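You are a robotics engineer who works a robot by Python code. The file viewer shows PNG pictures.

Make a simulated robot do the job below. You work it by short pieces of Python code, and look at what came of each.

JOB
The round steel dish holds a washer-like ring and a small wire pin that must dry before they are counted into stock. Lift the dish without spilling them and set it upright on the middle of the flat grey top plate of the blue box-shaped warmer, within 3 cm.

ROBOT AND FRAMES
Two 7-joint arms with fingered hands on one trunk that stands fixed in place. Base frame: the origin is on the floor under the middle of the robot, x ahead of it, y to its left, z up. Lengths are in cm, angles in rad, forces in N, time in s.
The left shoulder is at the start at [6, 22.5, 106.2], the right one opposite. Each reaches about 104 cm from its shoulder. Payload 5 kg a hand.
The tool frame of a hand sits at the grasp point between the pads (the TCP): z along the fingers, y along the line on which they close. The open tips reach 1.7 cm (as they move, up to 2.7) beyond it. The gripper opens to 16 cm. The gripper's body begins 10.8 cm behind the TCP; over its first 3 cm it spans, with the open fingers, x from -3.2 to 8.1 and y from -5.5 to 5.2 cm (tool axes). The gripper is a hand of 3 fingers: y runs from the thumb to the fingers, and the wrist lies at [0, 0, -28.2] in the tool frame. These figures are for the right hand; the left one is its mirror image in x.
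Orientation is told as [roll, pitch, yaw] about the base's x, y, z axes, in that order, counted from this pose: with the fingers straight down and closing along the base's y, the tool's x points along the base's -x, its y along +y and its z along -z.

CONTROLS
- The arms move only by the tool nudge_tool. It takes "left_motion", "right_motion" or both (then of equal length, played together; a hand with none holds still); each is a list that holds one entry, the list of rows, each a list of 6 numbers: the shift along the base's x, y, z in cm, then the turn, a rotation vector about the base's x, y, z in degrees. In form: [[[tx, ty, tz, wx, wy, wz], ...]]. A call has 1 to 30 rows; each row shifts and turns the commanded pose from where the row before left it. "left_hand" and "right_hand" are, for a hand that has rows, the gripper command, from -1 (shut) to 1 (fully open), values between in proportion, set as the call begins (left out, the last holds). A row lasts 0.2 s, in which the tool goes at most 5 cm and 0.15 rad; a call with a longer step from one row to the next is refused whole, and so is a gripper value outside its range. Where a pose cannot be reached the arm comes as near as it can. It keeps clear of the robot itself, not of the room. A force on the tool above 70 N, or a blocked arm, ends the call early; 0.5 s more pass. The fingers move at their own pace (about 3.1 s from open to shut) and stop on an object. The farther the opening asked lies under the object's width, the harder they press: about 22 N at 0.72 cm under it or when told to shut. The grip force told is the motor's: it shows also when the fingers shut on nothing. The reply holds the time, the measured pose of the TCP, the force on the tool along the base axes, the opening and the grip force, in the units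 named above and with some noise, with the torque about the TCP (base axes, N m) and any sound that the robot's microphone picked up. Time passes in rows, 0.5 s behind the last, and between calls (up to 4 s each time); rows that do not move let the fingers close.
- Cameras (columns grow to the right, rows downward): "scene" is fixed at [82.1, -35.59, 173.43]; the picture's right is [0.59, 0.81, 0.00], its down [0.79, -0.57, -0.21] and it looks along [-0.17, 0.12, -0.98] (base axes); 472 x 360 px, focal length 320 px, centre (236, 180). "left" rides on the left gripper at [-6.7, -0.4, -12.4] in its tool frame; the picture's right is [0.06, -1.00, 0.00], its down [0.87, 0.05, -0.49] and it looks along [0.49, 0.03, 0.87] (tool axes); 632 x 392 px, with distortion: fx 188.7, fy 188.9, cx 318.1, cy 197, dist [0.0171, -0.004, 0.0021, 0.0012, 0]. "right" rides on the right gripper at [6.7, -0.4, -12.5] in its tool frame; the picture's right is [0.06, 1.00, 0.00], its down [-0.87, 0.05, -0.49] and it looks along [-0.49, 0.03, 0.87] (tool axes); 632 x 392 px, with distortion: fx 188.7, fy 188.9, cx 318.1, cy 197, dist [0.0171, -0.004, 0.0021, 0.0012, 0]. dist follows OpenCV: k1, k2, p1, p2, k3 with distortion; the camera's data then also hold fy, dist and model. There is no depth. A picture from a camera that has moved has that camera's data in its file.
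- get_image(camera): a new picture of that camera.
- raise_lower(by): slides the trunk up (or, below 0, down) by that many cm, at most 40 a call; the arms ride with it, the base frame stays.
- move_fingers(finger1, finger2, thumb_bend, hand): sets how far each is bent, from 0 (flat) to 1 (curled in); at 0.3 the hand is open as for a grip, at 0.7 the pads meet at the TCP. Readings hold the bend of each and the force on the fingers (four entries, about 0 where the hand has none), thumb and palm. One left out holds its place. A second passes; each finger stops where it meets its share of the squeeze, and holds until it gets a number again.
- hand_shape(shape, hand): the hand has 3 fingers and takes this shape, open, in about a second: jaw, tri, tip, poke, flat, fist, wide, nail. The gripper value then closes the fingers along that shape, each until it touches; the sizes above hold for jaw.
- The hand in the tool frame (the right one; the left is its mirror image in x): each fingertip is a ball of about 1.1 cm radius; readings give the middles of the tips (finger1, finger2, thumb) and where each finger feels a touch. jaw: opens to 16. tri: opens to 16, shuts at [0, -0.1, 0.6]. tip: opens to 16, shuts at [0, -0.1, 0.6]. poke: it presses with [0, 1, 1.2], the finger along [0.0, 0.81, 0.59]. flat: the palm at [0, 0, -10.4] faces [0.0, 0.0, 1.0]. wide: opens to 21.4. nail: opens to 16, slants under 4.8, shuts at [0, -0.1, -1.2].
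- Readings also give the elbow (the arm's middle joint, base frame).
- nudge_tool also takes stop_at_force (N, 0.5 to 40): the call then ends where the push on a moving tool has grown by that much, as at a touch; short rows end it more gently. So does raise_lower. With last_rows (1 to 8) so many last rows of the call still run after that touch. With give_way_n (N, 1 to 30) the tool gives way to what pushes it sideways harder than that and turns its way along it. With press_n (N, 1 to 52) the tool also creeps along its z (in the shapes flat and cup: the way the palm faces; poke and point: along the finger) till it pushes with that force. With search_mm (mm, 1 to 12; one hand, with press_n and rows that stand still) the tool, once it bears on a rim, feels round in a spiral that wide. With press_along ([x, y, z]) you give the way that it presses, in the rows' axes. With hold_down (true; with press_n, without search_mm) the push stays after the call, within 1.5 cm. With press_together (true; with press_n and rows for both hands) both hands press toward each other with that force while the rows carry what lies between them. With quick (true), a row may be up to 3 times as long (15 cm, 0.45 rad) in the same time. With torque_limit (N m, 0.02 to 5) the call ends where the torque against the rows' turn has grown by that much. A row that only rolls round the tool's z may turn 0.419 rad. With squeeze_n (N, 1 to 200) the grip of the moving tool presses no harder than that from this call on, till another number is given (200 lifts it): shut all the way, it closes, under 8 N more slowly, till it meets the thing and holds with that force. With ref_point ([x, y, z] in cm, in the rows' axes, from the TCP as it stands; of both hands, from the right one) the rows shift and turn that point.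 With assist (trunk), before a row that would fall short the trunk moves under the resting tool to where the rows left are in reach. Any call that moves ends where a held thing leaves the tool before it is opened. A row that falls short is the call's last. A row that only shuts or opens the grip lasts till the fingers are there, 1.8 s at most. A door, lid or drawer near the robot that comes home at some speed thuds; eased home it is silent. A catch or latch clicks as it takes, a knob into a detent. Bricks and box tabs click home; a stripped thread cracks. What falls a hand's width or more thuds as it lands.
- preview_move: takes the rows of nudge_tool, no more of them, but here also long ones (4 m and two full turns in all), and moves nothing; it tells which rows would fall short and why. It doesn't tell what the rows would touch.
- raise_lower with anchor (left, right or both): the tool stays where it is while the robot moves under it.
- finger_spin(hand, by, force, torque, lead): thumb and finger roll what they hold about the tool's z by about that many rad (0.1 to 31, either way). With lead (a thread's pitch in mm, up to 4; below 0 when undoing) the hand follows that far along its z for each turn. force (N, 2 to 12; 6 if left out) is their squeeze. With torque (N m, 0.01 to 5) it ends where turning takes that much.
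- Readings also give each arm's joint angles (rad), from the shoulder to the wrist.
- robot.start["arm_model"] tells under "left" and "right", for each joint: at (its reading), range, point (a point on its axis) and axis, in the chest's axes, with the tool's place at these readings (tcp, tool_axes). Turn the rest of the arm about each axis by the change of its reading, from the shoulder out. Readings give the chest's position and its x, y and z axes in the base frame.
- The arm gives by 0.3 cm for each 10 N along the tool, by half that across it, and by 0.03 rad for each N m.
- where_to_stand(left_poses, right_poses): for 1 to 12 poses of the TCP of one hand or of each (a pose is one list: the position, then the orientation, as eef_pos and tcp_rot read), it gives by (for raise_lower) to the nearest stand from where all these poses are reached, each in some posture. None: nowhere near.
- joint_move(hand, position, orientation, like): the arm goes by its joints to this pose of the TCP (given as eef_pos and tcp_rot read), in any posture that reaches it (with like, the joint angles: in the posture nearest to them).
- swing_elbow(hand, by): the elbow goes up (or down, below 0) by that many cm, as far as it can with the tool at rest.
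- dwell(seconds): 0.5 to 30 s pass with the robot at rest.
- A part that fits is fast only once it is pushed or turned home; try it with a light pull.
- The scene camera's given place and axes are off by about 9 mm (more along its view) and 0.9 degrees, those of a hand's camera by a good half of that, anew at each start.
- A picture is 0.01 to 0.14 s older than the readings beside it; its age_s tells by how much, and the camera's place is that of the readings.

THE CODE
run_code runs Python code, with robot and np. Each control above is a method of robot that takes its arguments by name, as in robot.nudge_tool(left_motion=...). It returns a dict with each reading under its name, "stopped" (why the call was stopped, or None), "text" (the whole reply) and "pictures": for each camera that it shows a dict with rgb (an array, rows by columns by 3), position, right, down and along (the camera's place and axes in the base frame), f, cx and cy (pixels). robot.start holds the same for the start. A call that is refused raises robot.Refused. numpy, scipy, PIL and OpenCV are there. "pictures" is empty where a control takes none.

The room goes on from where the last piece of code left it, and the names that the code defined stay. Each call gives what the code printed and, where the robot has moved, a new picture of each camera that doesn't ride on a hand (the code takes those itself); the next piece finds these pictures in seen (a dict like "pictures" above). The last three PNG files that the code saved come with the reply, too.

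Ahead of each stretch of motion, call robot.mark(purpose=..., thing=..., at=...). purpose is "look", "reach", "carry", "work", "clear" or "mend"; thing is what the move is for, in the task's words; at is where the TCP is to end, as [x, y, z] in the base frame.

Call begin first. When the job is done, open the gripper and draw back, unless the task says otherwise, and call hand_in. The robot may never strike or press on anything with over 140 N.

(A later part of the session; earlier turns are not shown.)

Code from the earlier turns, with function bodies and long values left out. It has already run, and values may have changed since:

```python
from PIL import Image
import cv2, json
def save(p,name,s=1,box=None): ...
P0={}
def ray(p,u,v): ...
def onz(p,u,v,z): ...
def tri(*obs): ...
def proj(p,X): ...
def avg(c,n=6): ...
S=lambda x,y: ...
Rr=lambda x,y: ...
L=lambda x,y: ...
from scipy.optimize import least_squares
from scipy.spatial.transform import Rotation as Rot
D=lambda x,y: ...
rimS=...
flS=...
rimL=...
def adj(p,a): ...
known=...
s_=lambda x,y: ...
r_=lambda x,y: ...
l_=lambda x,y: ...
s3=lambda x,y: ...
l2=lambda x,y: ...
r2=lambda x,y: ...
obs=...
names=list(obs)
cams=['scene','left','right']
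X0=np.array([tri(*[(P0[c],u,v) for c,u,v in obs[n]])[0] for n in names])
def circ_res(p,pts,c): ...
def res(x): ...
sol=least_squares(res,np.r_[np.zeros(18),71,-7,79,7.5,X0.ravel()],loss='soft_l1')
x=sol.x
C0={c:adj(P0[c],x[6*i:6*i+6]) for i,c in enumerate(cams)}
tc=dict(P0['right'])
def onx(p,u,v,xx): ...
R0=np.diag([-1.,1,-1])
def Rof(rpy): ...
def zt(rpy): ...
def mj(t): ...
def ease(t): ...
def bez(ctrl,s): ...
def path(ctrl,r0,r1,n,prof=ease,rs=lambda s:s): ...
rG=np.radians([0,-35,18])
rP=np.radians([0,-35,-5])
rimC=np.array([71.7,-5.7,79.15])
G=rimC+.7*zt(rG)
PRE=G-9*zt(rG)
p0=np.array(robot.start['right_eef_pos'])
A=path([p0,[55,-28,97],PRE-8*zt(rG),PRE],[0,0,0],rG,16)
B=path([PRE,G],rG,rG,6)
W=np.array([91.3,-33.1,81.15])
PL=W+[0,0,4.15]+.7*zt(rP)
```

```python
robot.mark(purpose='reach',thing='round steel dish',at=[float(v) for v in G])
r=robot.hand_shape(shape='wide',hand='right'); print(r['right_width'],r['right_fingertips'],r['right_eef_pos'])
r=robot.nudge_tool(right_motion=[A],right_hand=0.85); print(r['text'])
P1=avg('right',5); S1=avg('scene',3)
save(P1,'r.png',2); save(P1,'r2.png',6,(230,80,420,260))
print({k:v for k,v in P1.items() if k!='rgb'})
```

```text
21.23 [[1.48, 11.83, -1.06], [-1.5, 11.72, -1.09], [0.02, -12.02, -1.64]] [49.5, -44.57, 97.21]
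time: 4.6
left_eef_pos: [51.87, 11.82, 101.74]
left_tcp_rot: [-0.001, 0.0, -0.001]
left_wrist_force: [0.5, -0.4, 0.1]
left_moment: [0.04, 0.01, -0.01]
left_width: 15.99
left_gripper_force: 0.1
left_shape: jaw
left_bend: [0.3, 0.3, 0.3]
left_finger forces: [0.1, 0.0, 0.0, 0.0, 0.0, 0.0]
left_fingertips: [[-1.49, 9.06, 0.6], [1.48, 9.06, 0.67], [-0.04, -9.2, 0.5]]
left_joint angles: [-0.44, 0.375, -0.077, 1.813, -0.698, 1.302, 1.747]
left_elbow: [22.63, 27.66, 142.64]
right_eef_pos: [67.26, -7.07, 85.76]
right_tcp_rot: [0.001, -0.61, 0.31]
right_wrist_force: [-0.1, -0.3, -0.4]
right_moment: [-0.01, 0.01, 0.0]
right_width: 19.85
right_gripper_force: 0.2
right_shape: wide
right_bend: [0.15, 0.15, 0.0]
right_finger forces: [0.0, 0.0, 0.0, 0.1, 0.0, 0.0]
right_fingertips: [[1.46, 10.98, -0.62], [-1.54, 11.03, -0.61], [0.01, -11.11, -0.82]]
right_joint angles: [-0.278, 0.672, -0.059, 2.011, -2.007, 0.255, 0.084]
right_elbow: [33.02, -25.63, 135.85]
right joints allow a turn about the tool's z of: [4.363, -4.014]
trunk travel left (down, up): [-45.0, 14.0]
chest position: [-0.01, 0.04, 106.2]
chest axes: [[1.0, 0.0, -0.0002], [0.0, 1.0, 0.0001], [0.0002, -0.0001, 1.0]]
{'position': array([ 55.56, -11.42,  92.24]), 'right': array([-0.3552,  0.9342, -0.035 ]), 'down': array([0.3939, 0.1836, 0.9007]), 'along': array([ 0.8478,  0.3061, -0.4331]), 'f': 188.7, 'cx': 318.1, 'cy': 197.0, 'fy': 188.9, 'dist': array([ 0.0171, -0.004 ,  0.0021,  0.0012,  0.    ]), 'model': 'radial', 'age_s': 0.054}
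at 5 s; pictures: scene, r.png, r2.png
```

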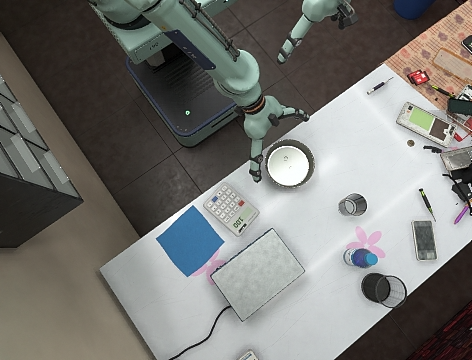

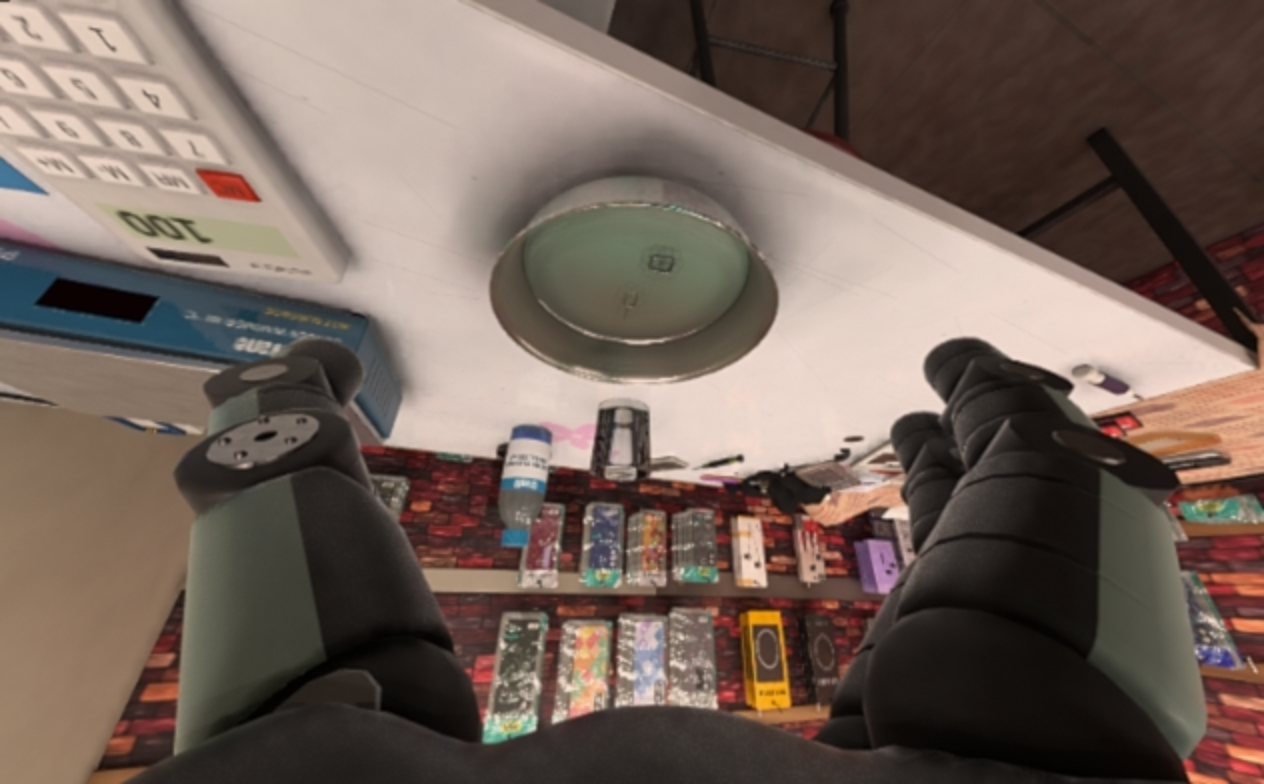

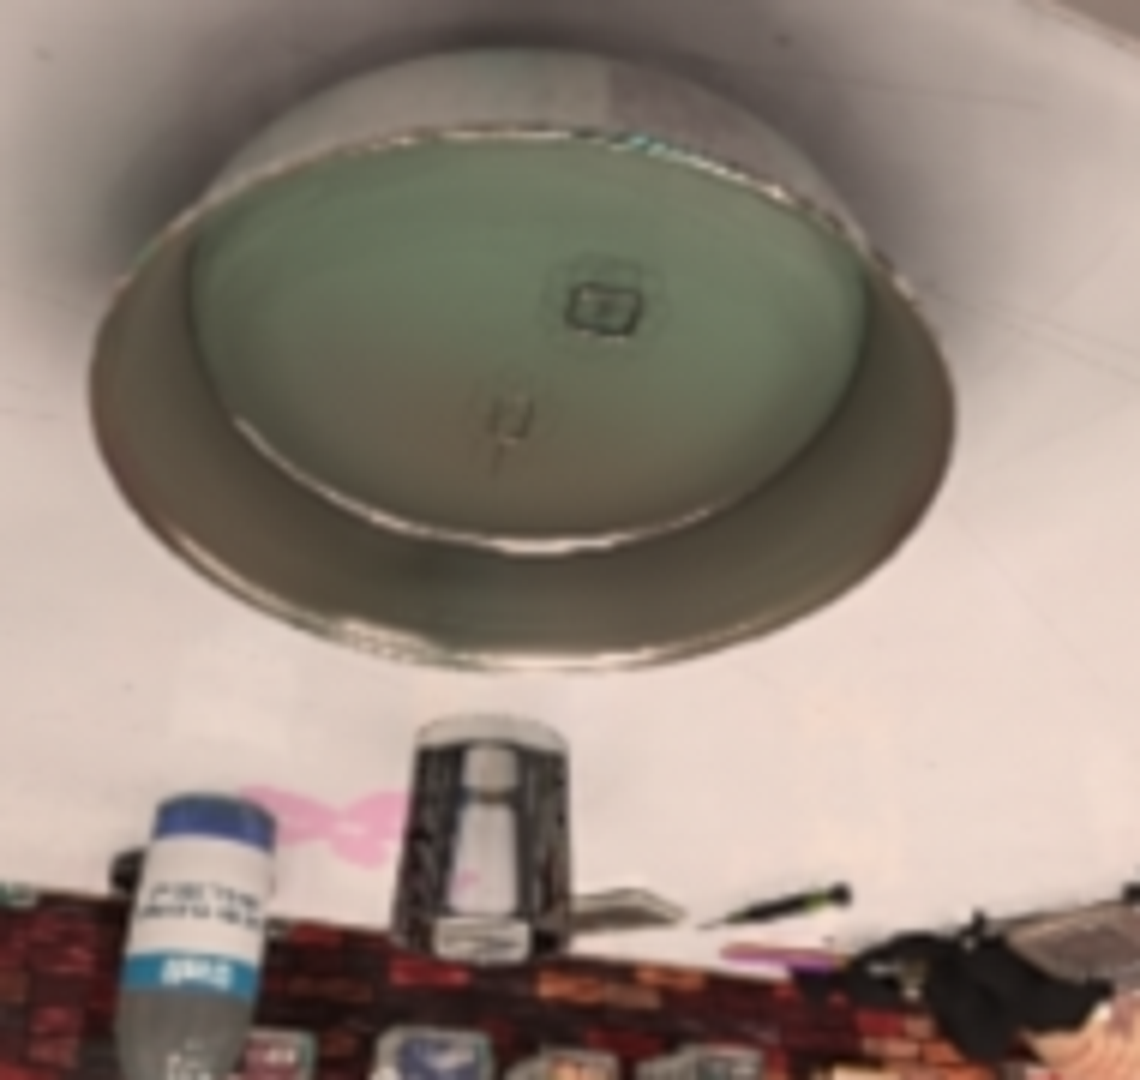

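```python
H=lambda x,y:(230+x/6-.5,80+y/6-.5)
rimR=[H(*q) for q in [(88,385),(103,310),(160,238),(240,185),(330,148),(430,127),(530,122),(640,137),(740,168),(820,207),(900,280),(945,355),(958,420),(935,505),(870,580),(780,635),(680,665),(570,674),(470,670),(350,645),(250,605),(170,545),(110,465)]]
baseR=[H(*q) for q in [(330,98),(400,66),(470,50),(540,45),(610,54),(690,78),(760,115)]]
floorR=[H(*q) for q in [(188,280),(200,350),(238,420),(310,480),(400,525),(520,550),(620,542),(720,508),(800,440),(850,370),(867,300)]]
def fit(p,pts,z):
    Q=np.array([onz(p,*q,z) for q in pts])[:,:2]
    r=least_squares(lambda a:np.linalg.norm(Q-a[:2],axis=1)-a[2],[71.7,-5.7,7]); return r.x.round(2),np.std(r.fun).round(3)
for z in [78.5,79,79.5]: print(z,fit(P1,rimR,z),fit(C0['scene'],rimS,z),fit(P1,floorR,z-3.5),fit(C0['scene'],flS,z-3.5))
# joint adjustment: the right camera's mount error is the same in both of its views
def cam_frame(p): return np.array([p['right'],p['down'],p['along']]).T
M10=cam_frame(P1)@np.linalg.inv(cam_frame(P0['right']))
obs2={k:list(v) for k,v in obs.items()}
h2=lambda x,y:('r1',x/2-.5,y/2-.5)
obs2['red'].append(h2(228,186)); obs2['coin'].append(h2(854,439)); obs2['c3'].append(h2(47,194))
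obs2['ring']=[('scene',*D(433,398)),('r1',*H(603,308))]
names2=list(obs2)
X02=np.vstack([x[22:].reshape(-1,3),[69.5,-4.8,75.5]])
known1=[(np.array(r['right_eef_pos'])+Rof(r['right_tcp_rot']).as_matrix()@R0@np.array(t)) for t in r['right_fingertips']]
print(proj(P1,np.array(known1))*2+1)
def res2(x):
    C={c:adj(P0[c],x[6*i:6*i+6]) for i,c in enumerate(cams)}
    C['r1']=adj(P1,np.r_[M10@x[12:15],M10@x[15:18]])
    X=x[22:].reshape(-1,3); r=[]
    for i,c in enumerate(cams):
        k=1 if c=='scene' else .6
        r+=list(x[6*i:6*i+3]/(.6*k))+list(x[6*i+3:6*i+6]/(.01*k))
    for Xk,uv in known: r+=list((proj(C['scene'],Xk)[0]-uv)/1.0)
    for n,Xi in zip(names2,X):
        for c,u,v in obs2[n]: r+=list((proj(C[c],Xi)[0]-[u,v])/.6)
    r+=list(circ_res(C['scene'],rimS,x[18:22]-[0,0,0,.05])/.2)+list(circ_res(C['left'],rimL,x[18:22])/.15)+list(circ_res(C['r1'],rimR,x[18:22])/.1)
    r+=list((X[:4,2]-X[:4,2].mean())/.2)+list((X[7:11,2]-X[7:11,2].mean())/.1)
    return np.array(r)
sol2=least_squares(res2,np.r_[x[:22],X02.ravel()],loss='soft_l1'); x2=sol2.x
print(x2[:18].reshape(3,6).round(3)); print('rim',x2[18:22].round(2),'rms',np.sqrt(np.mean(sol2.fun**2)))
XX=x2[22:].reshape(-1,3)
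for n,Xi in zip(names2,XX): print(n,Xi.round(2))
print('warmer',XX[7:11].mean(0))
C1=adj(P1,np.r_[M10@x2[12:15],M10@x2[15:18]])
for z in [74.8,75.1,75.4,75.7]: print(z,fit(C1,floorR,z),fit(C1,baseR,z))
print(proj(C1,np.array(known1))*2+1)
```

```text
78.5 (array([73.2 , -5.4 ,  8.21]), np.float64(0.069)) (array([71.65, -5.5 ,  7.66]), np.float64(0.062)) (array([73.55, -5.41,  7.02]), np.float64(0.101)) (array([71.59, -5.28,  6.56]), np.float64(0.052))
79 (array([72.56, -5.62,  7.91]), np.float64(0.067)) (array([71.7 , -5.66,  7.62]), np.float64(0.062)) (array([73.02, -5.58,  6.81]), np.float64(0.098)) (array([71.64, -5.43,  6.53]), np.float64(0.051))
79.5 (array([71.92, -5.84,  7.61]), np.float64(0.064)) (array([71.75, -5.81,  7.58]), np.float64(0.062)) (array([72.5 , -5.75,  6.61]), np.float64(0.095)) (array([71.69, -5.58,  6.49]), np.float64(0.051))
[[962.39396566 372.66544952]
 [925.44265271 442.90902138]
 [316.62160787 376.55505518]]
[[-1.215e+00  7.370e-01 -7.730e-01  1.000e-02 -1.300e-02 -1.400e-02]
 [ 1.910e-01  2.650e-01  9.420e-01  2.000e-03  5.000e-03 -2.000e-03]
 [ 4.300e-02 -1.340e-01  3.900e-01  1.000e-03 -1.000e-02  0.000e+00]]
rim [71.71 -6.03 80.19  7.56] rms 0.5475091367162376
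c1 [ 65.65 -51.17  76.08]
c2 [ 64.03 -36.53  76.17]
c3 [ 78.53 -35.42  76.17]
c4 [ 80.25 -49.97  76.19]
red [ 72.4  -24.78  77.89]
blue3 [ 66.66 -30.31  77.42]
dot [ 66.25 -28.18  77.59]
w1 [ 84.01 -43.71  82.14]
w2 [ 83.93 -22.62  82.16]
w3 [ 97.99 -22.58  82.12]
w4 [ 98.07 -43.76  82.1 ]
tip [68.81 42.49 75.04]
end [67.92 30.62 75.78]
estop [17.05 13.39 27.04]
led [ 17.35 -13.7   26.67]
coin [89.19 30.39 76.01]
ring [69.58 -5.39 77.44]
warmer [ 90.99925114 -33.16674515  82.13035533]
74.8 (array([74.45, -5.21,  7.33]), np.float64(0.118)) (array([73.58, -5.24,  6.88]), np.float64(0.01))
75.1 (array([74.13, -5.32,  7.21]), np.float64(0.116)) (array([73.28, -5.35,  6.76]), np.float64(0.01))
75.4 (array([73.81, -5.42,  7.08]), np.float64(0.114)) (array([72.97, -5.46,  6.65]), np.float64(0.01))
75.7 (array([73.48, -5.53,  6.96]), np.float64(0.112)) (array([72.66, -5.56,  6.53]), np.float64(0.009))
[[958.30858086 362.8908548 ]
 [921.97042346 432.12457512]
 [327.8656965  366.600325  ]]
at 5 s; pictures: none, as the robot has not moved
```

```python
def mosaic(items,name,s=10):
    ims=[Image.fromarray((255*(p['rgb']/255.)**g).astype(np.uint8)).crop(b).resize(((b[2]-b[0])*s,(b[3]-b[1])*s),Image.BICUBIC) for p,b,g in items]
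    w=ims[0].width;h=ims[0].height; cols=2
    M=Image.new('RGB',(w*cols,h*((len(ims)+1)//2)))
    for i,im in enumerate(ims): M.paste(im,(w*(i%2),h*(i//2)))
    M.save(name)
mosaic([(P1,(130,160,200,230),.7),(P1,(435,160,505,230),.7),(P0['right'],(160,155,230,225),.6),(P0['right'],(405,150,475,220),.6)],'m.png',10)
save(S1,'s.png',12,(235,90,325,195))
mosaic([(P0['scene'],(130,0,330,200),.55),(P0['left'],(230,50,430,250),.55),(P0['right'],(260,0,460,200),.55)],'f.png',4)
print(np.array(known1).round(2),proj(adj(P0['scene'],x2[:6]),np.array(known1)))
```

```text
[[ 62.43   2.91  85.44]
 [ 64.76   3.71  87.15]
 [ 70.2  -17.8   86.42]] [[297.13448755 115.92940047]
 [305.65181017 118.1343647 ]
 [257.41817183 177.52654572]]
at 5 s; pictures: m.png, s.png, f.png
```

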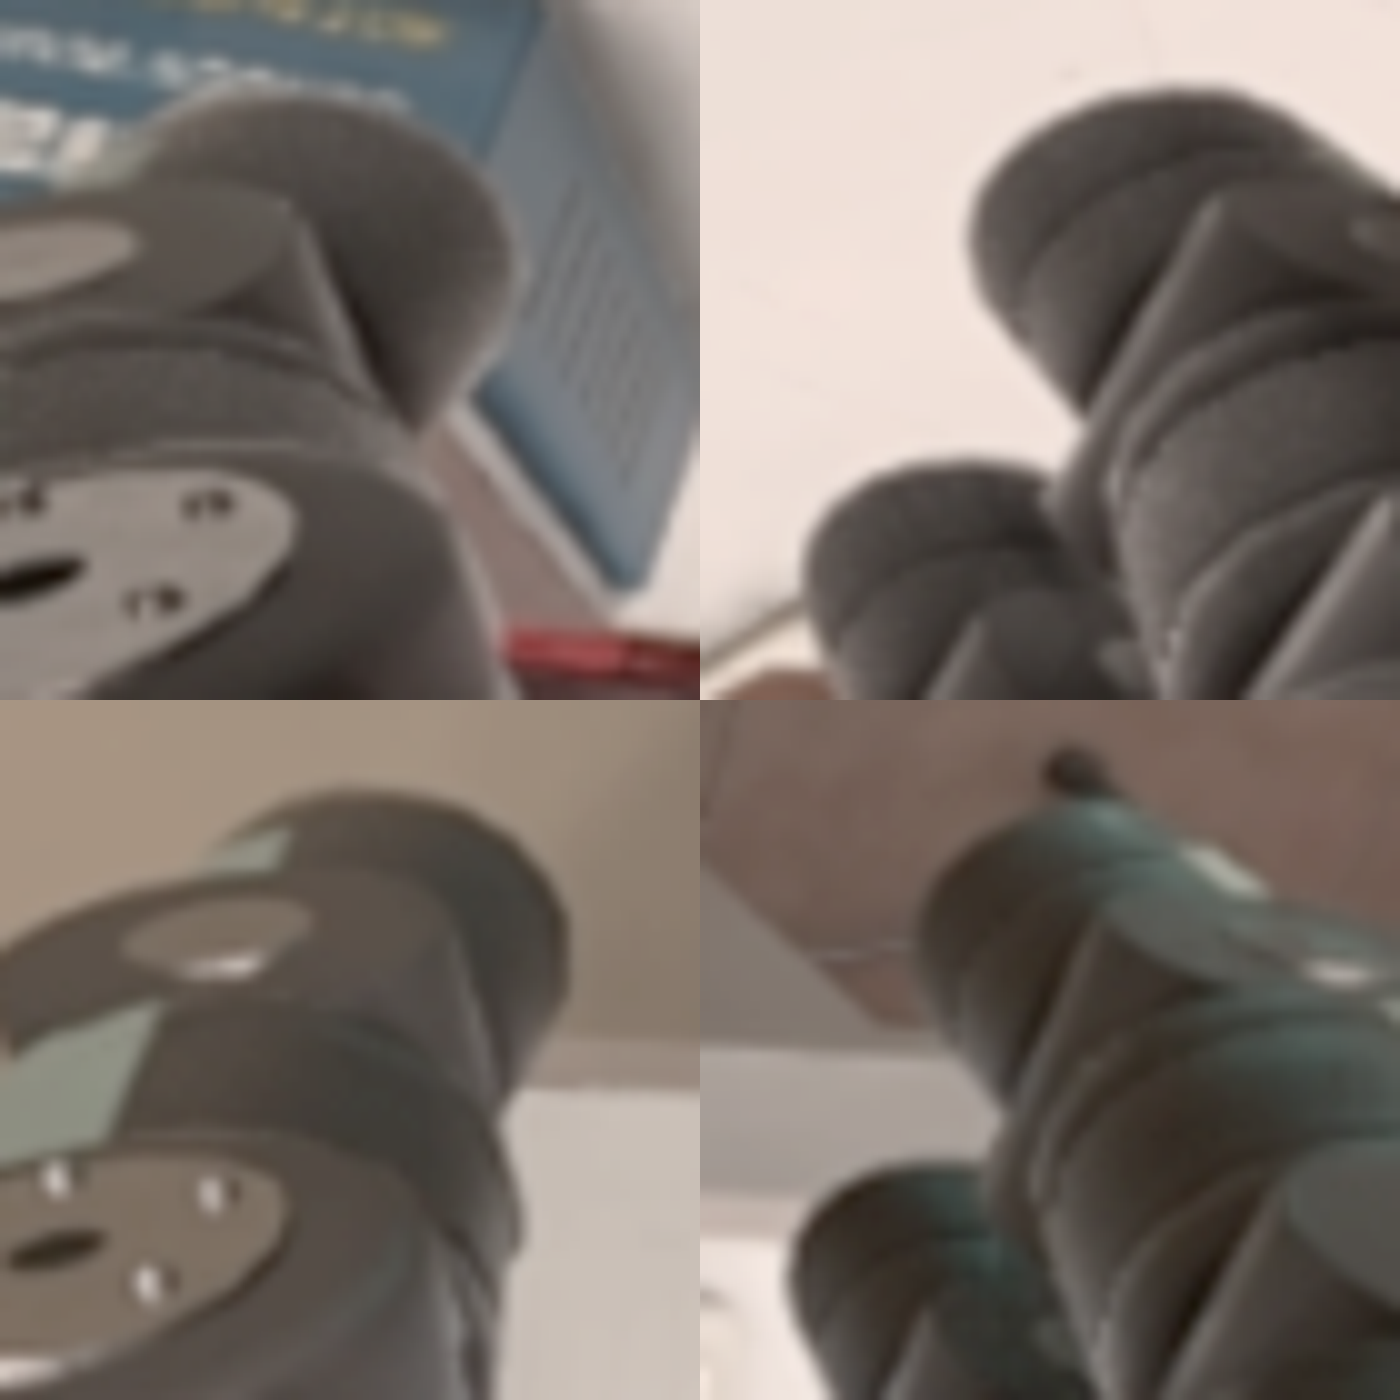

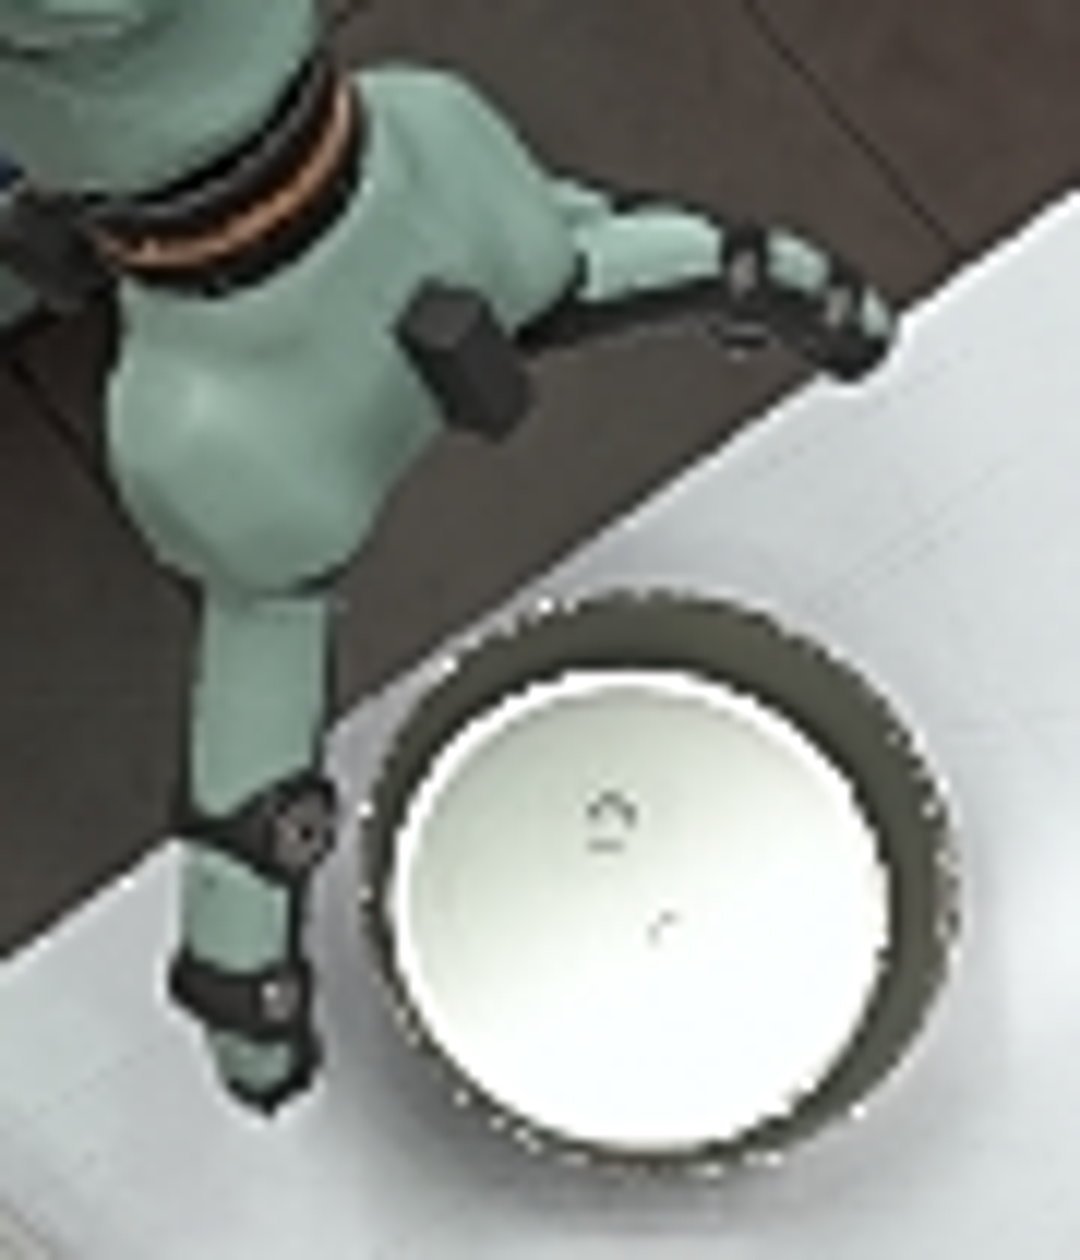

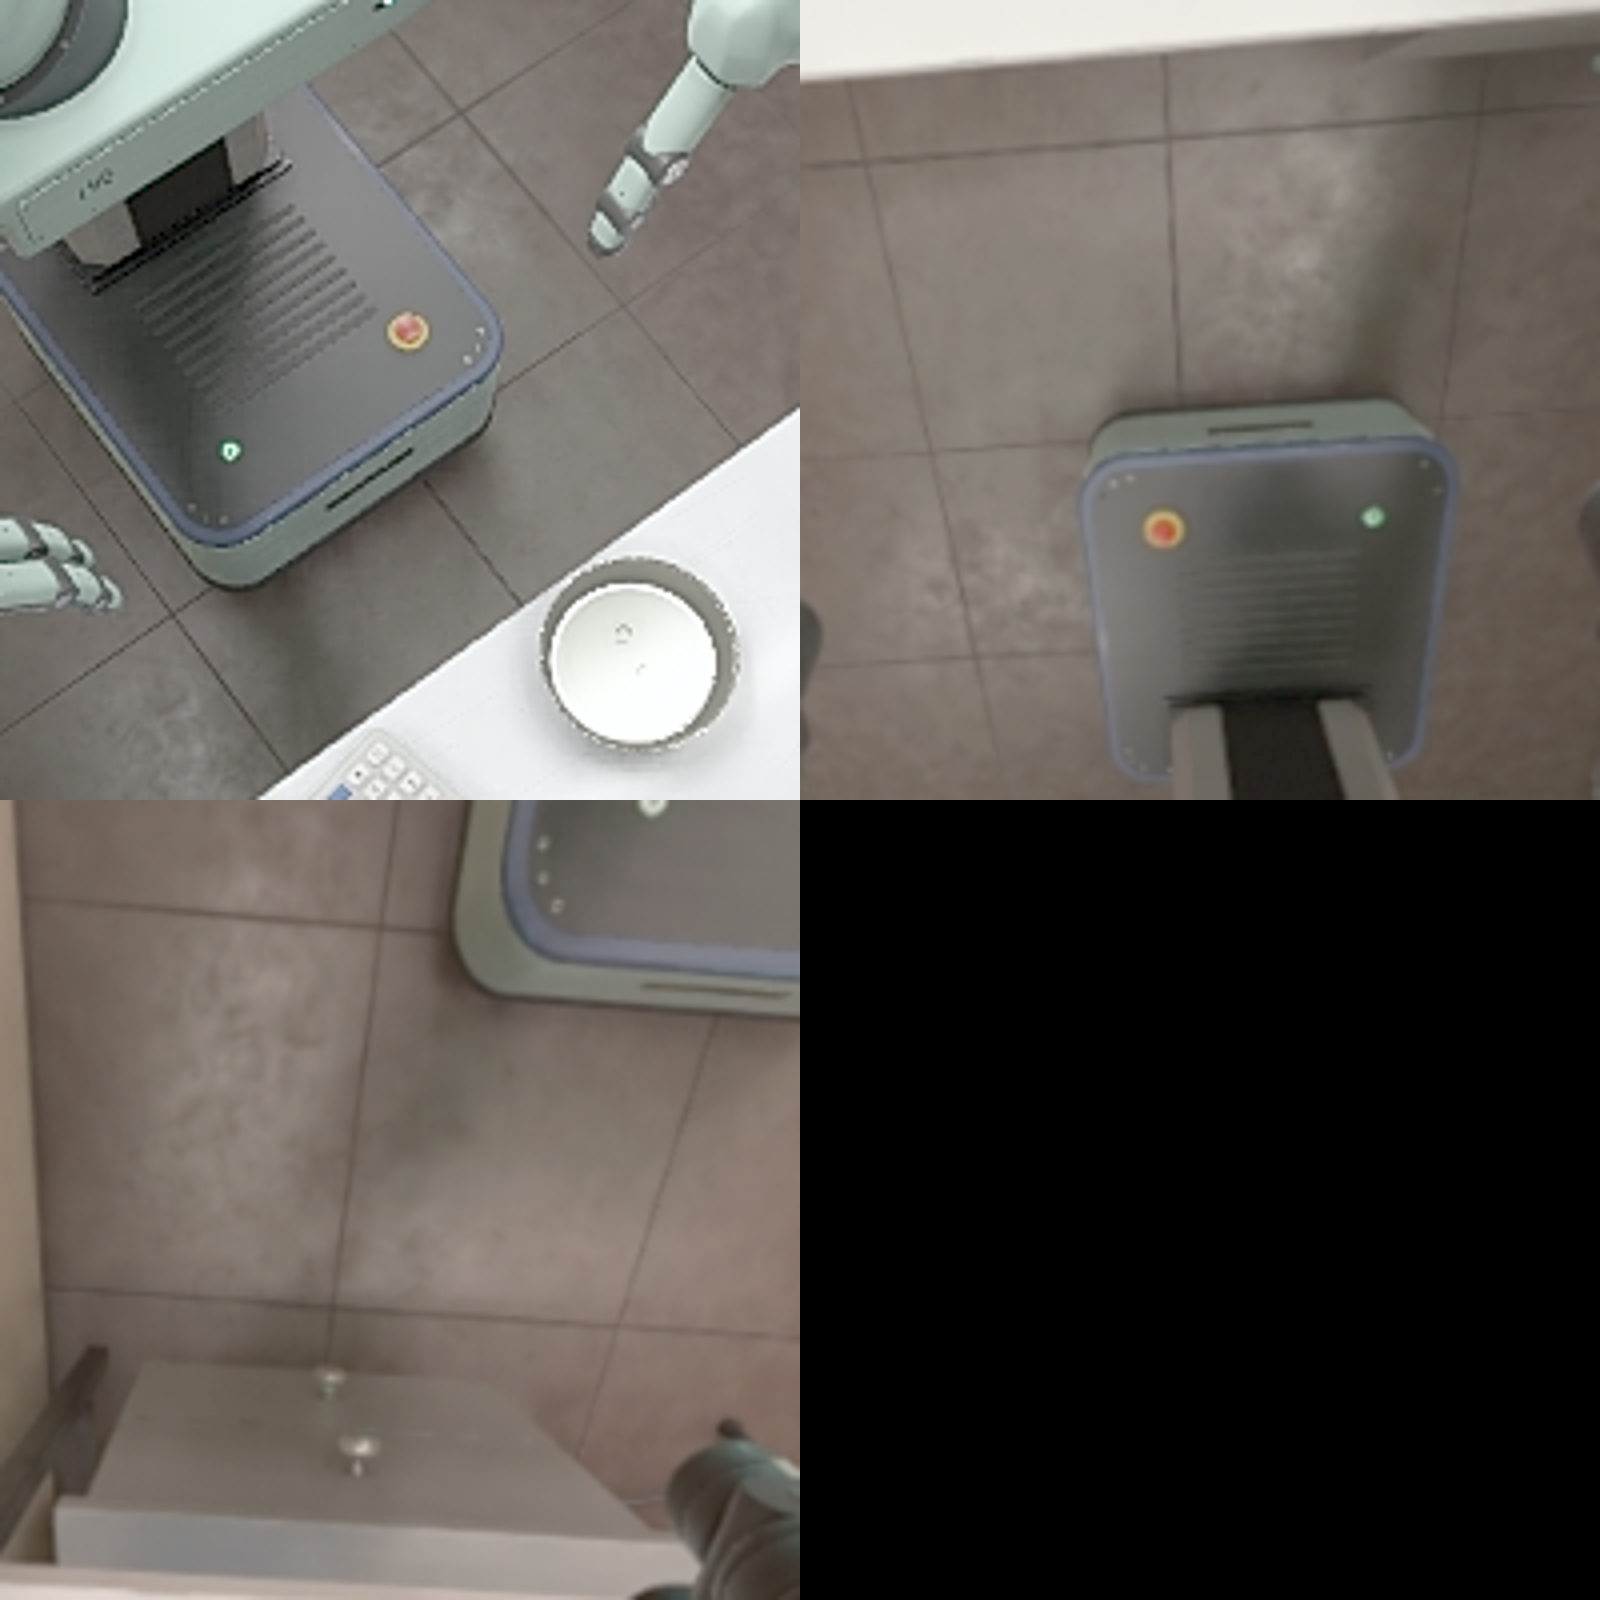

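```python
fs=lambda x,y:('scene',130+x/4,y/4)
fl=lambda x,y:('left',230+(x-800)/4-.5,50+y/4-.5)
fr=lambda x,y:('right',260+x/4-.5,(y-800)/4-.5)
floor=dict(a=(fs(172,615),fr(383,928),fl(1443,416)),b=(fs(622,305),fl(931,451)),c=(fs(463,112),fl(977,656)),
           d=(fr(332,1306),fl(1480,112)),e=(fr(620,1325),fl(1169,139)))
def tipw(st,i): return np.array(st['right_eef_pos'])+Rof(st['right_tcp_rot']).as_matrix()@R0@np.array(st['right_fingertips'][i])
r1state=r
sil=[('r1',tipw(r,2),[(130+a/10-.5,160+b/10-.5) for a,b in [(230,97),(300,92),(380,108),(450,155),(500,215),(518,270),(505,330)]]),
     ('r1',tipw(r,0),[(435+(a-700)/10-.5,160+b/10-.5) for a,b in [(968,240),(990,180),(1050,125),(1120,95),(1190,87),(1250,100),(980,295)]]),
     ('r1',tipw(r,1),[(435+(a-700)/10-.5,160+b/10-.5) for a,b in [(803,575),(825,520),(880,477),(950,458),(1010,462),(812,630)]]),
     ('right',tipw(robot.start,2),[(160+a/10-.5,155+(b-700)/10-.5) for a,b in [(290,803),(360,787),(440,797),(510,835),(555,890),(570,945),(560,1000)]]),
     ('right',tipw(robot.start,0),[(405+(a-700)/10-.5,150+(b-700)/10-.5) for a,b in [(917,935),(935,880),(985,830),(925,990)]]),
     ('right',tipw(robot.start,1),[(405+(a-700)/10-.5,150+(b-700)/10-.5) for a,b in [(788,1270),(805,1220),(860,1178),(930,1162),(797,1325)]])]
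known2=known+[(tipw(r,2),(235+265/12,90+1060/12)),(tipw(r,1),(235+850/12,90+335/12))]
F0=np.array([onz(P0[o[0][0]],*o[0][1:],0)[:2] for o in floor.values()])
def res3(y,ws=.05):
    n=len(x2); xx=y[:n]; F=y[n:n+10].reshape(-1,2); rb=y[-2:]
    C={c:adj(P0[c],xx[6*i:6*i+6]) for i,c in enumerate(cams)}
    C['r1']=adj(P1,np.r_[M10@xx[12:15],M10@xx[15:18]])
    rr=list(res2(xx))
    for Xk,uv in known2[-2:]: rr+=list((proj(C['scene'],Xk)[0]-uv)/.7)
    for o,f in zip(floor.values(),F):
        for c,u,v in o: rr+=list((proj(C[c],[*f,0])[0]-[u,v])/.5)
    for k,(c,T,pts) in enumerate(sil):
        for q in pts:
            o,d=ray(C[c],*q); rr.append((np.linalg.norm(np.cross(T-o,d))-rb[int(k in(0,3))])/ws/2)
    rr+=list((rb-1.1)/.08)
    return np.array(rr)
for ws in [.05,.2]:
    s3_=least_squares(res3,np.r_[x2,F0.ravel(),1.1,1.1],loss='soft_l1',kwargs=dict(ws=ws)); y=s3_.x
    print(y[:18].reshape(3,6).round(3),'rim',y[18:22].round(2),'rb',y[-2:].round(2),'rms',np.sqrt(np.mean(s3_.fun**2)).round(2))
    XX=y[22:len(x2)].reshape(-1,3); print('table',XX[:4,2].mean().round(2),'warmer',XX[7:11].mean(0).round(2),'ring',XX[-1].round(2))
    cov=np.linalg.inv(s3_.jac.T@s3_.jac); print('sd rim',np.sqrt(np.diag(cov))[18:22].round(2))
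    C1=adj(P1,np.r_[M10@y[12:15],M10@y[15:18]])
    for z in [75.5,76,76.5]: print(z,fit(C1,floorR,z),fit(C1,baseR,z))
    if ws==.05: yb=y.copy()
```

```text
[[-1.463e+00  8.880e-01 -8.070e-01  8.000e-03 -1.600e-02 -1.300e-02]
 [ 3.900e-01  3.440e-01  7.760e-01  1.000e-03  6.000e-03 -7.000e-03]
 [-7.600e-02 -1.620e-01  1.640e-01  1.000e-03 -1.400e-02  1.000e-03]] rim [71.73 -6.05 80.05  7.55] rb [1.02 1.15] rms 0.6
table 76.0 warmer [ 91.01 -33.15  82.04] ring [69.59 -5.42 77.32]
sd rim [0.1  0.07 0.1  0.04]
75.5 (array([73.62, -5.52,  6.97]), np.float64(0.116)) (array([72.73, -5.57,  6.51]), np.float64(0.009))
76 (array([73.08, -5.7 ,  6.76]), np.float64(0.112)) (array([72.22, -5.75,  6.32]), np.float64(0.009))
76.5 (array([72.54, -5.88,  6.56]), np.float64(0.109)) (array([71.71, -5.93,  6.13]), np.float64(0.009))
[[-1.416e+00  8.860e-01 -7.970e-01  8.000e-03 -1.600e-02 -1.300e-02]
 [ 3.950e-01  3.420e-01  8.150e-01  1.000e-03  7.000e-03 -7.000e-03]
 [-5.500e-02 -1.510e-01  2.220e-01  1.000e-03 -1.300e-02  1.000e-03]] rim [71.72 -6.05 80.08  7.55] rb [1.04 1.11] rms 0.53
table 76.04 warmer [ 91.   -33.15  82.06] ring [69.58 -5.42 77.35]
sd rim [0.12 0.1  0.13 0.04]
75.5 (array([73.63, -5.51,  6.99]), np.float64(0.115)) (array([72.76, -5.55,  6.54]), np.float64(0.009))
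76 (array([73.09, -5.69,  6.78]), np.float64(0.112)) (array([72.24, -5.73,  6.34]), np.float64(0.009))
76.5 (array([72.55, -5.87,  6.57]), np.float64(0.108)) (array([71.73, -5.91,  6.15]), np.float64(0.009))
at 5 s; pictures: none, as the robot has not moved
```

```python
rimC=yb[18:21].copy(); W=yb[22:len(x2)].reshape(-1,3)[7:11].mean(0)
G=rimC+.8*zt(rG)
cur=np.array(r['right_eef_pos'])
robot.mark(purpose='reach',thing='round steel dish',at=[float(v) for v in G])
B=path([cur,G-3*zt(rG),G],rG,rG,7)
r=robot.nudge_tool(right_motion=[B],right_hand=0.65)
def show(r,keys=('time','right_eef_pos','right_tcp_rot','right_wrist_force','right_moment','right_width','right_gripper_force','right_finger forces','right_fingertips')):
    print('stopped:',r['stopped']); print('\n'.join(l for l in r['text'].split('\n') if not l.startswith(('left','chest a','trunk'))))
print(G); show(r)
P2=avg('right',3); save(P2,'r.png',2)
```

```text
[72.1669825  -5.90577309 79.39272028]
stopped: None
time: 6.3
right_eef_pos: [72.16, -5.92, 79.44]
right_tcp_rot: [0.003, -0.61, 0.31]
right_wrist_force: [0.6, -0.7, 0.5]
right_moment: [0.0, 0.02, -0.01]
right_width: 17.73
right_gripper_force: 0.1
right_shape: wide
right_bend: [0.24, 0.24, 0.22]
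right_finger forces: [0.0, 0.0, 0.0, 0.0, 0.0, 0.0]
right_fingertips: [[1.5, 9.94, 0.05], [-1.53, 9.81, 0.07], [-0.05, -9.98, 0.03]]
right_joint angles: [-0.185, 0.867, 0.002, 1.834, -2.117, 0.281, 0.126]
right_elbow: [38.52, -24.66, 129.99]
right joints allow a turn about the tool's z of: [4.363, -4.014]
chest position: [-0.01, 0.06, 106.2]
at 6 s; pictures: scene, r.png
```

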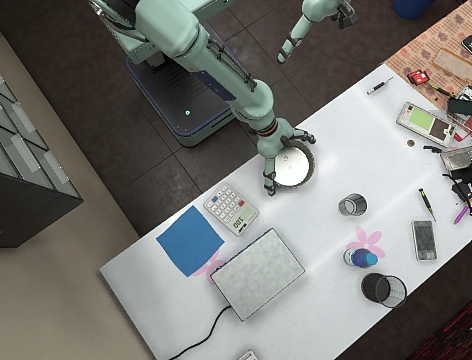

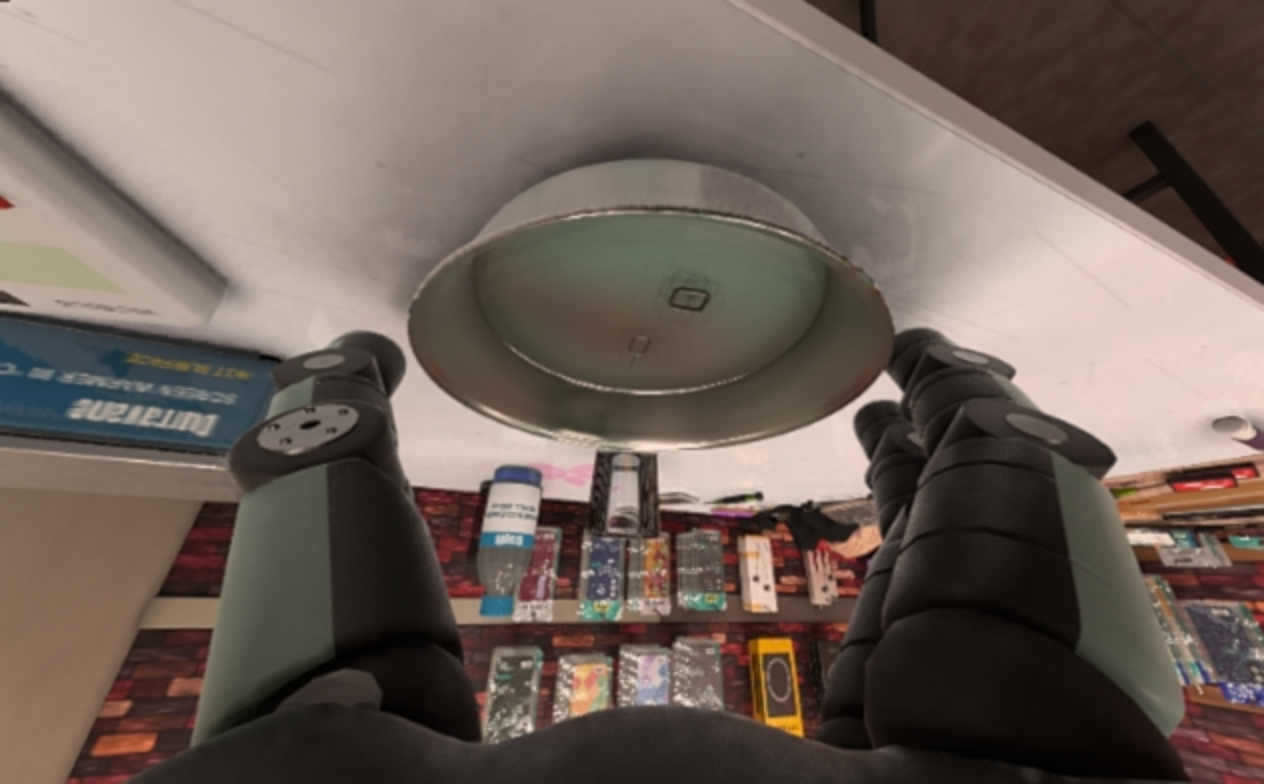

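```python
def camfix(p):
    M=cam_frame(p)@np.linalg.inv(cam_frame(P0['right']))
    return adj(p,np.r_[M@yb[12:15],M@yb[15:18]])
def circle(c,rad,n=40,R=np.eye(3)):
    a=np.linspace(0,2*np.pi,n,endpoint=False); return np.array(c)+(np.stack([np.cos(a),np.sin(a),0*a],1)*rad)@R.T
def overlay(p,pts,name,box,s):
    im=np.array(Image.fromarray(p['rgb']).crop(box).resize(((box[2]-box[0])*s,(box[3]-box[1])*s),Image.BICUBIC))
    off=.5 if 'dist' in p else 0
    for u,v in proj(p,pts): cv2.circle(im,(int((u+off-box[0])*s),int((v+off-box[1])*s)),2,(255,0,0),-1)
    Image.fromarray(im).save(name)
overlay(camfix(P2),circle(rimC,7.55),'r.png',(160,60,490,250),4)
```

```text
at 6 s; pictures: r.png
```

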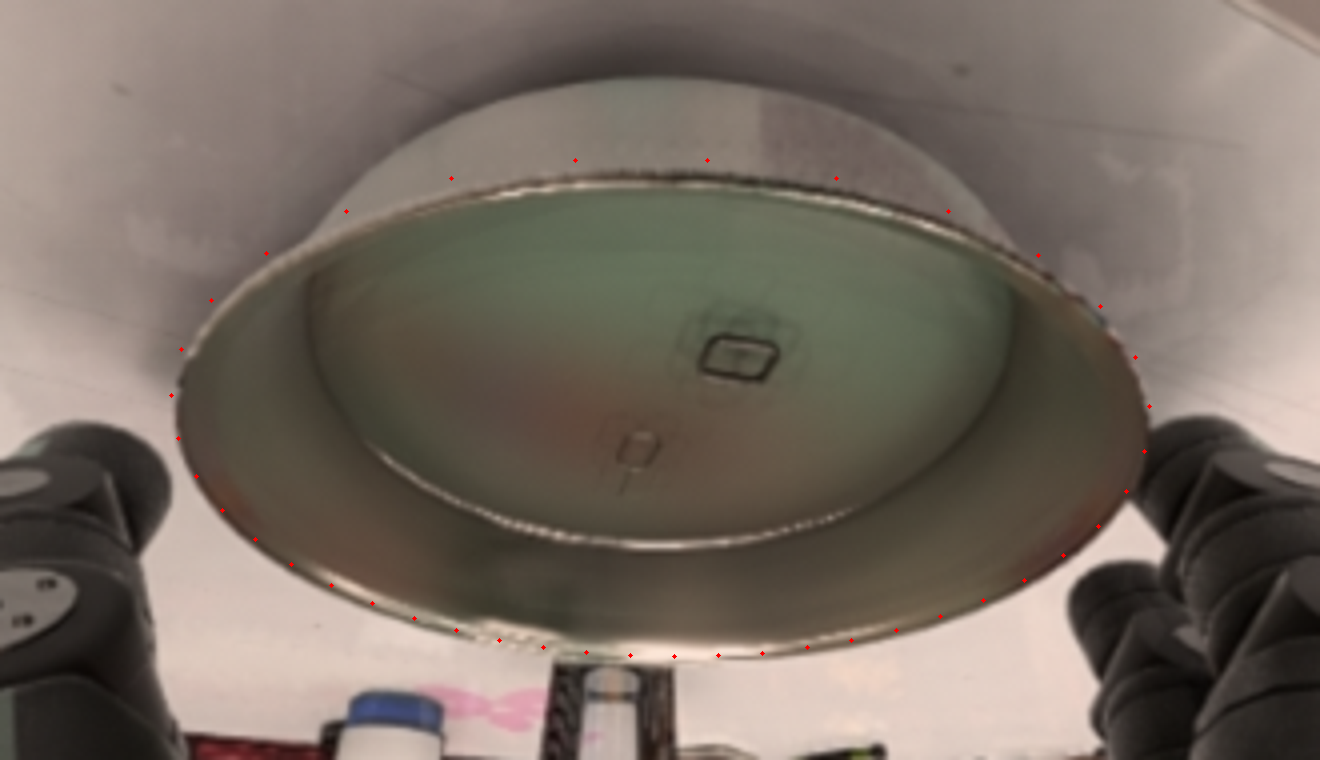

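```python
r=robot.nudge_tool(right_motion=[[[0,0,0,0,0,0]]*2],right_hand=-1,squeeze_n=14); show(r)
print([k for k in r if k.startswith('right')])
P3=avg('right',3); overlay(camfix(P3),circle(rimC,7.55),'r.png',(160,60,490,250),4)
```

```text
stopped: None
time: 8.6
right_eef_pos: [72.13, -5.9, 79.48]
right_tcp_rot: [0.001, -0.61, 0.31]
right_wrist_force: [0.5, 0.3, -0.2]
right_mean force: [-0.28, 0.26, 0.0]
right_moment: [-0.04, 0.01, 0.0]
right_width: 13.9
right_gripper_force: 14.1
right_shape: wide
right_bend: [0.36, 0.36, 0.35]
right_finger forces: [7.2, 8.3, 0.0, 0.1, 14.4, 0.1]
right_fingertips: [[1.57, 7.76, 0.66], [-1.49, 7.87, 0.58], [0.02, -8.31, 0.52]]
right_touch: [[1.21, 7.02, 0.15], [-1.3, 7.19, 0.19], [-0.22, -7.33, -0.7]]
right_joint angles: [-0.185, 0.867, 0.003, 1.836, -2.121, 0.284, 0.127]
right_elbow: [38.53, -24.69, 129.79]
right joints allow a turn about the tool's z of: [4.363, -4.014]
chest position: [-0.02, 0.06, 106.2]
['right_eef_pos', 'right_tcp_rot', 'right_wrist_force', 'right_mean force', 'right_moment', 'right_width', 'right_gripper_force', 'right_shape', 'right_bend', 'right_finger forces', 'right_fingertips', 'right_touch', 'right_joint angles', 'right_elbow', "right joints allow a turn about the tool's z of"]
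at 9 s; pictures: scene, r.png
```

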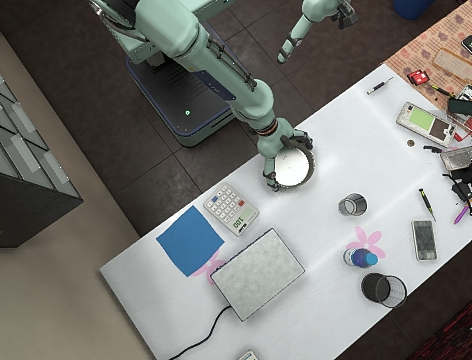

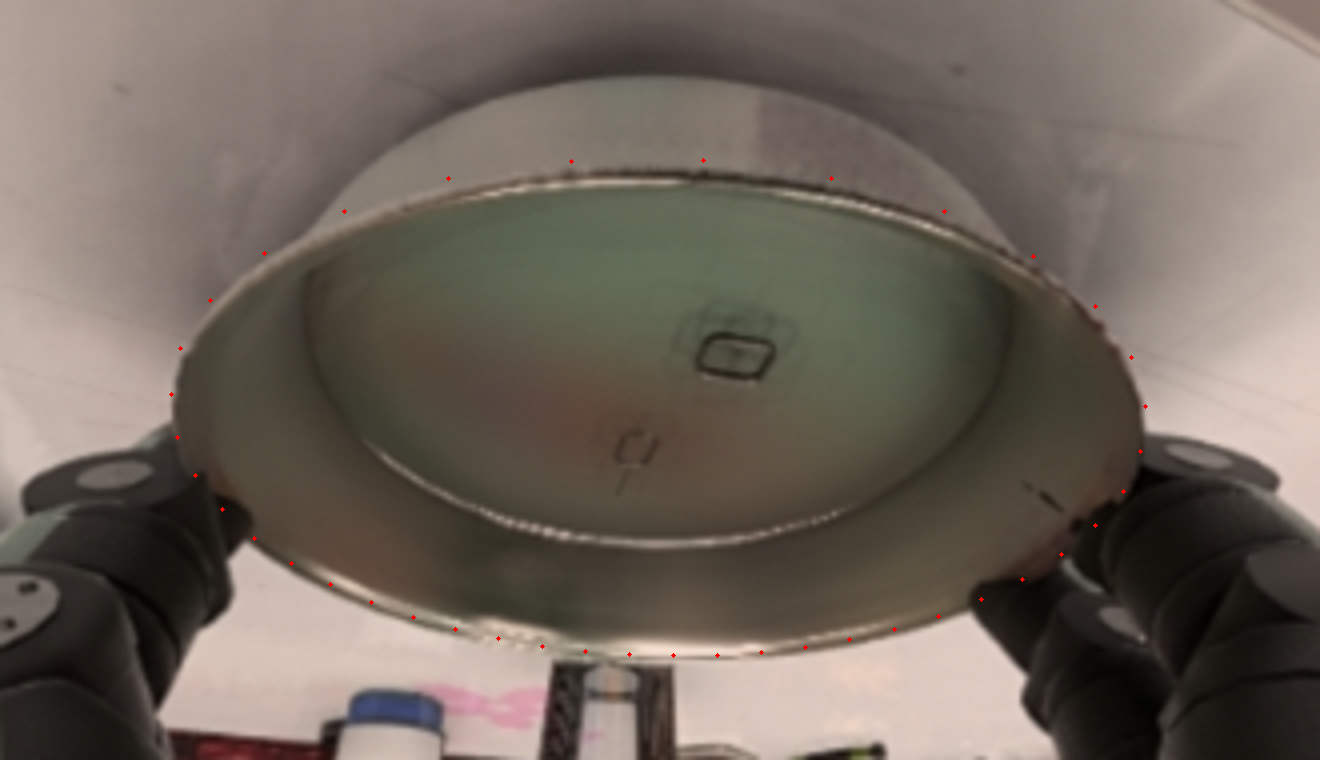

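```python
PL=G+ (W-[*rimC[:2],76.0]); PL[:2]=W[:2]+(.8*zt(rP))[:2]
print(PL)
robot.mark(purpose='carry',thing='round steel dish',at=[float(v) for v in PL])
r=robot.nudge_tool(right_motion=[path([G,G+[0,0,5]],rG,rG,6)]); show(r)
P4=avg('right',3)
def toolR(r): return Rof(r['right_tcp_rot']).as_matrix()
overlay(camfix(P4),circle(rimC+np.array(r['right_eef_pos'])-[72.13,-5.9,79.48],7.55),'r.png',(160,60,490,250),4)
```

```text
[ 91.4692297  -33.18728431  85.43252463]
stopped: None
time: 10.1
right_eef_pos: [72.14, -5.95, 84.58]
right_tcp_rot: [0.004, -0.612, 0.31]
right_wrist_force: [0.6, -0.5, -2.1]
right_moment: [-0.01, 0.0, 0.01]
right_width: 13.68
right_gripper_force: 14.0
right_shape: wide
right_bend: [0.38, 0.35, 0.35]
right_finger forces: [5.0, 8.9, 0.0, 0.0, 13.5, 0.1]
right_fingertips: [[1.55, 7.44, 0.65], [-1.53, 8.05, 0.56], [0.0, -8.05, 0.58]]
right_touch: [[1.15, 6.78, 0.27], [-1.38, 7.29, 0.61], [-0.27, -7.23, -0.89]]
right_joint angles: [-0.422, 0.794, -0.274, 1.838, -1.653, 0.079, -0.11]
right_elbow: [35.16, -20.17, 134.22]
right joints allow a turn about the tool's z of: [4.363, -4.189]
chest position: [-0.0, 0.06, 106.2]
at 10 s; pictures: scene, r.png
```

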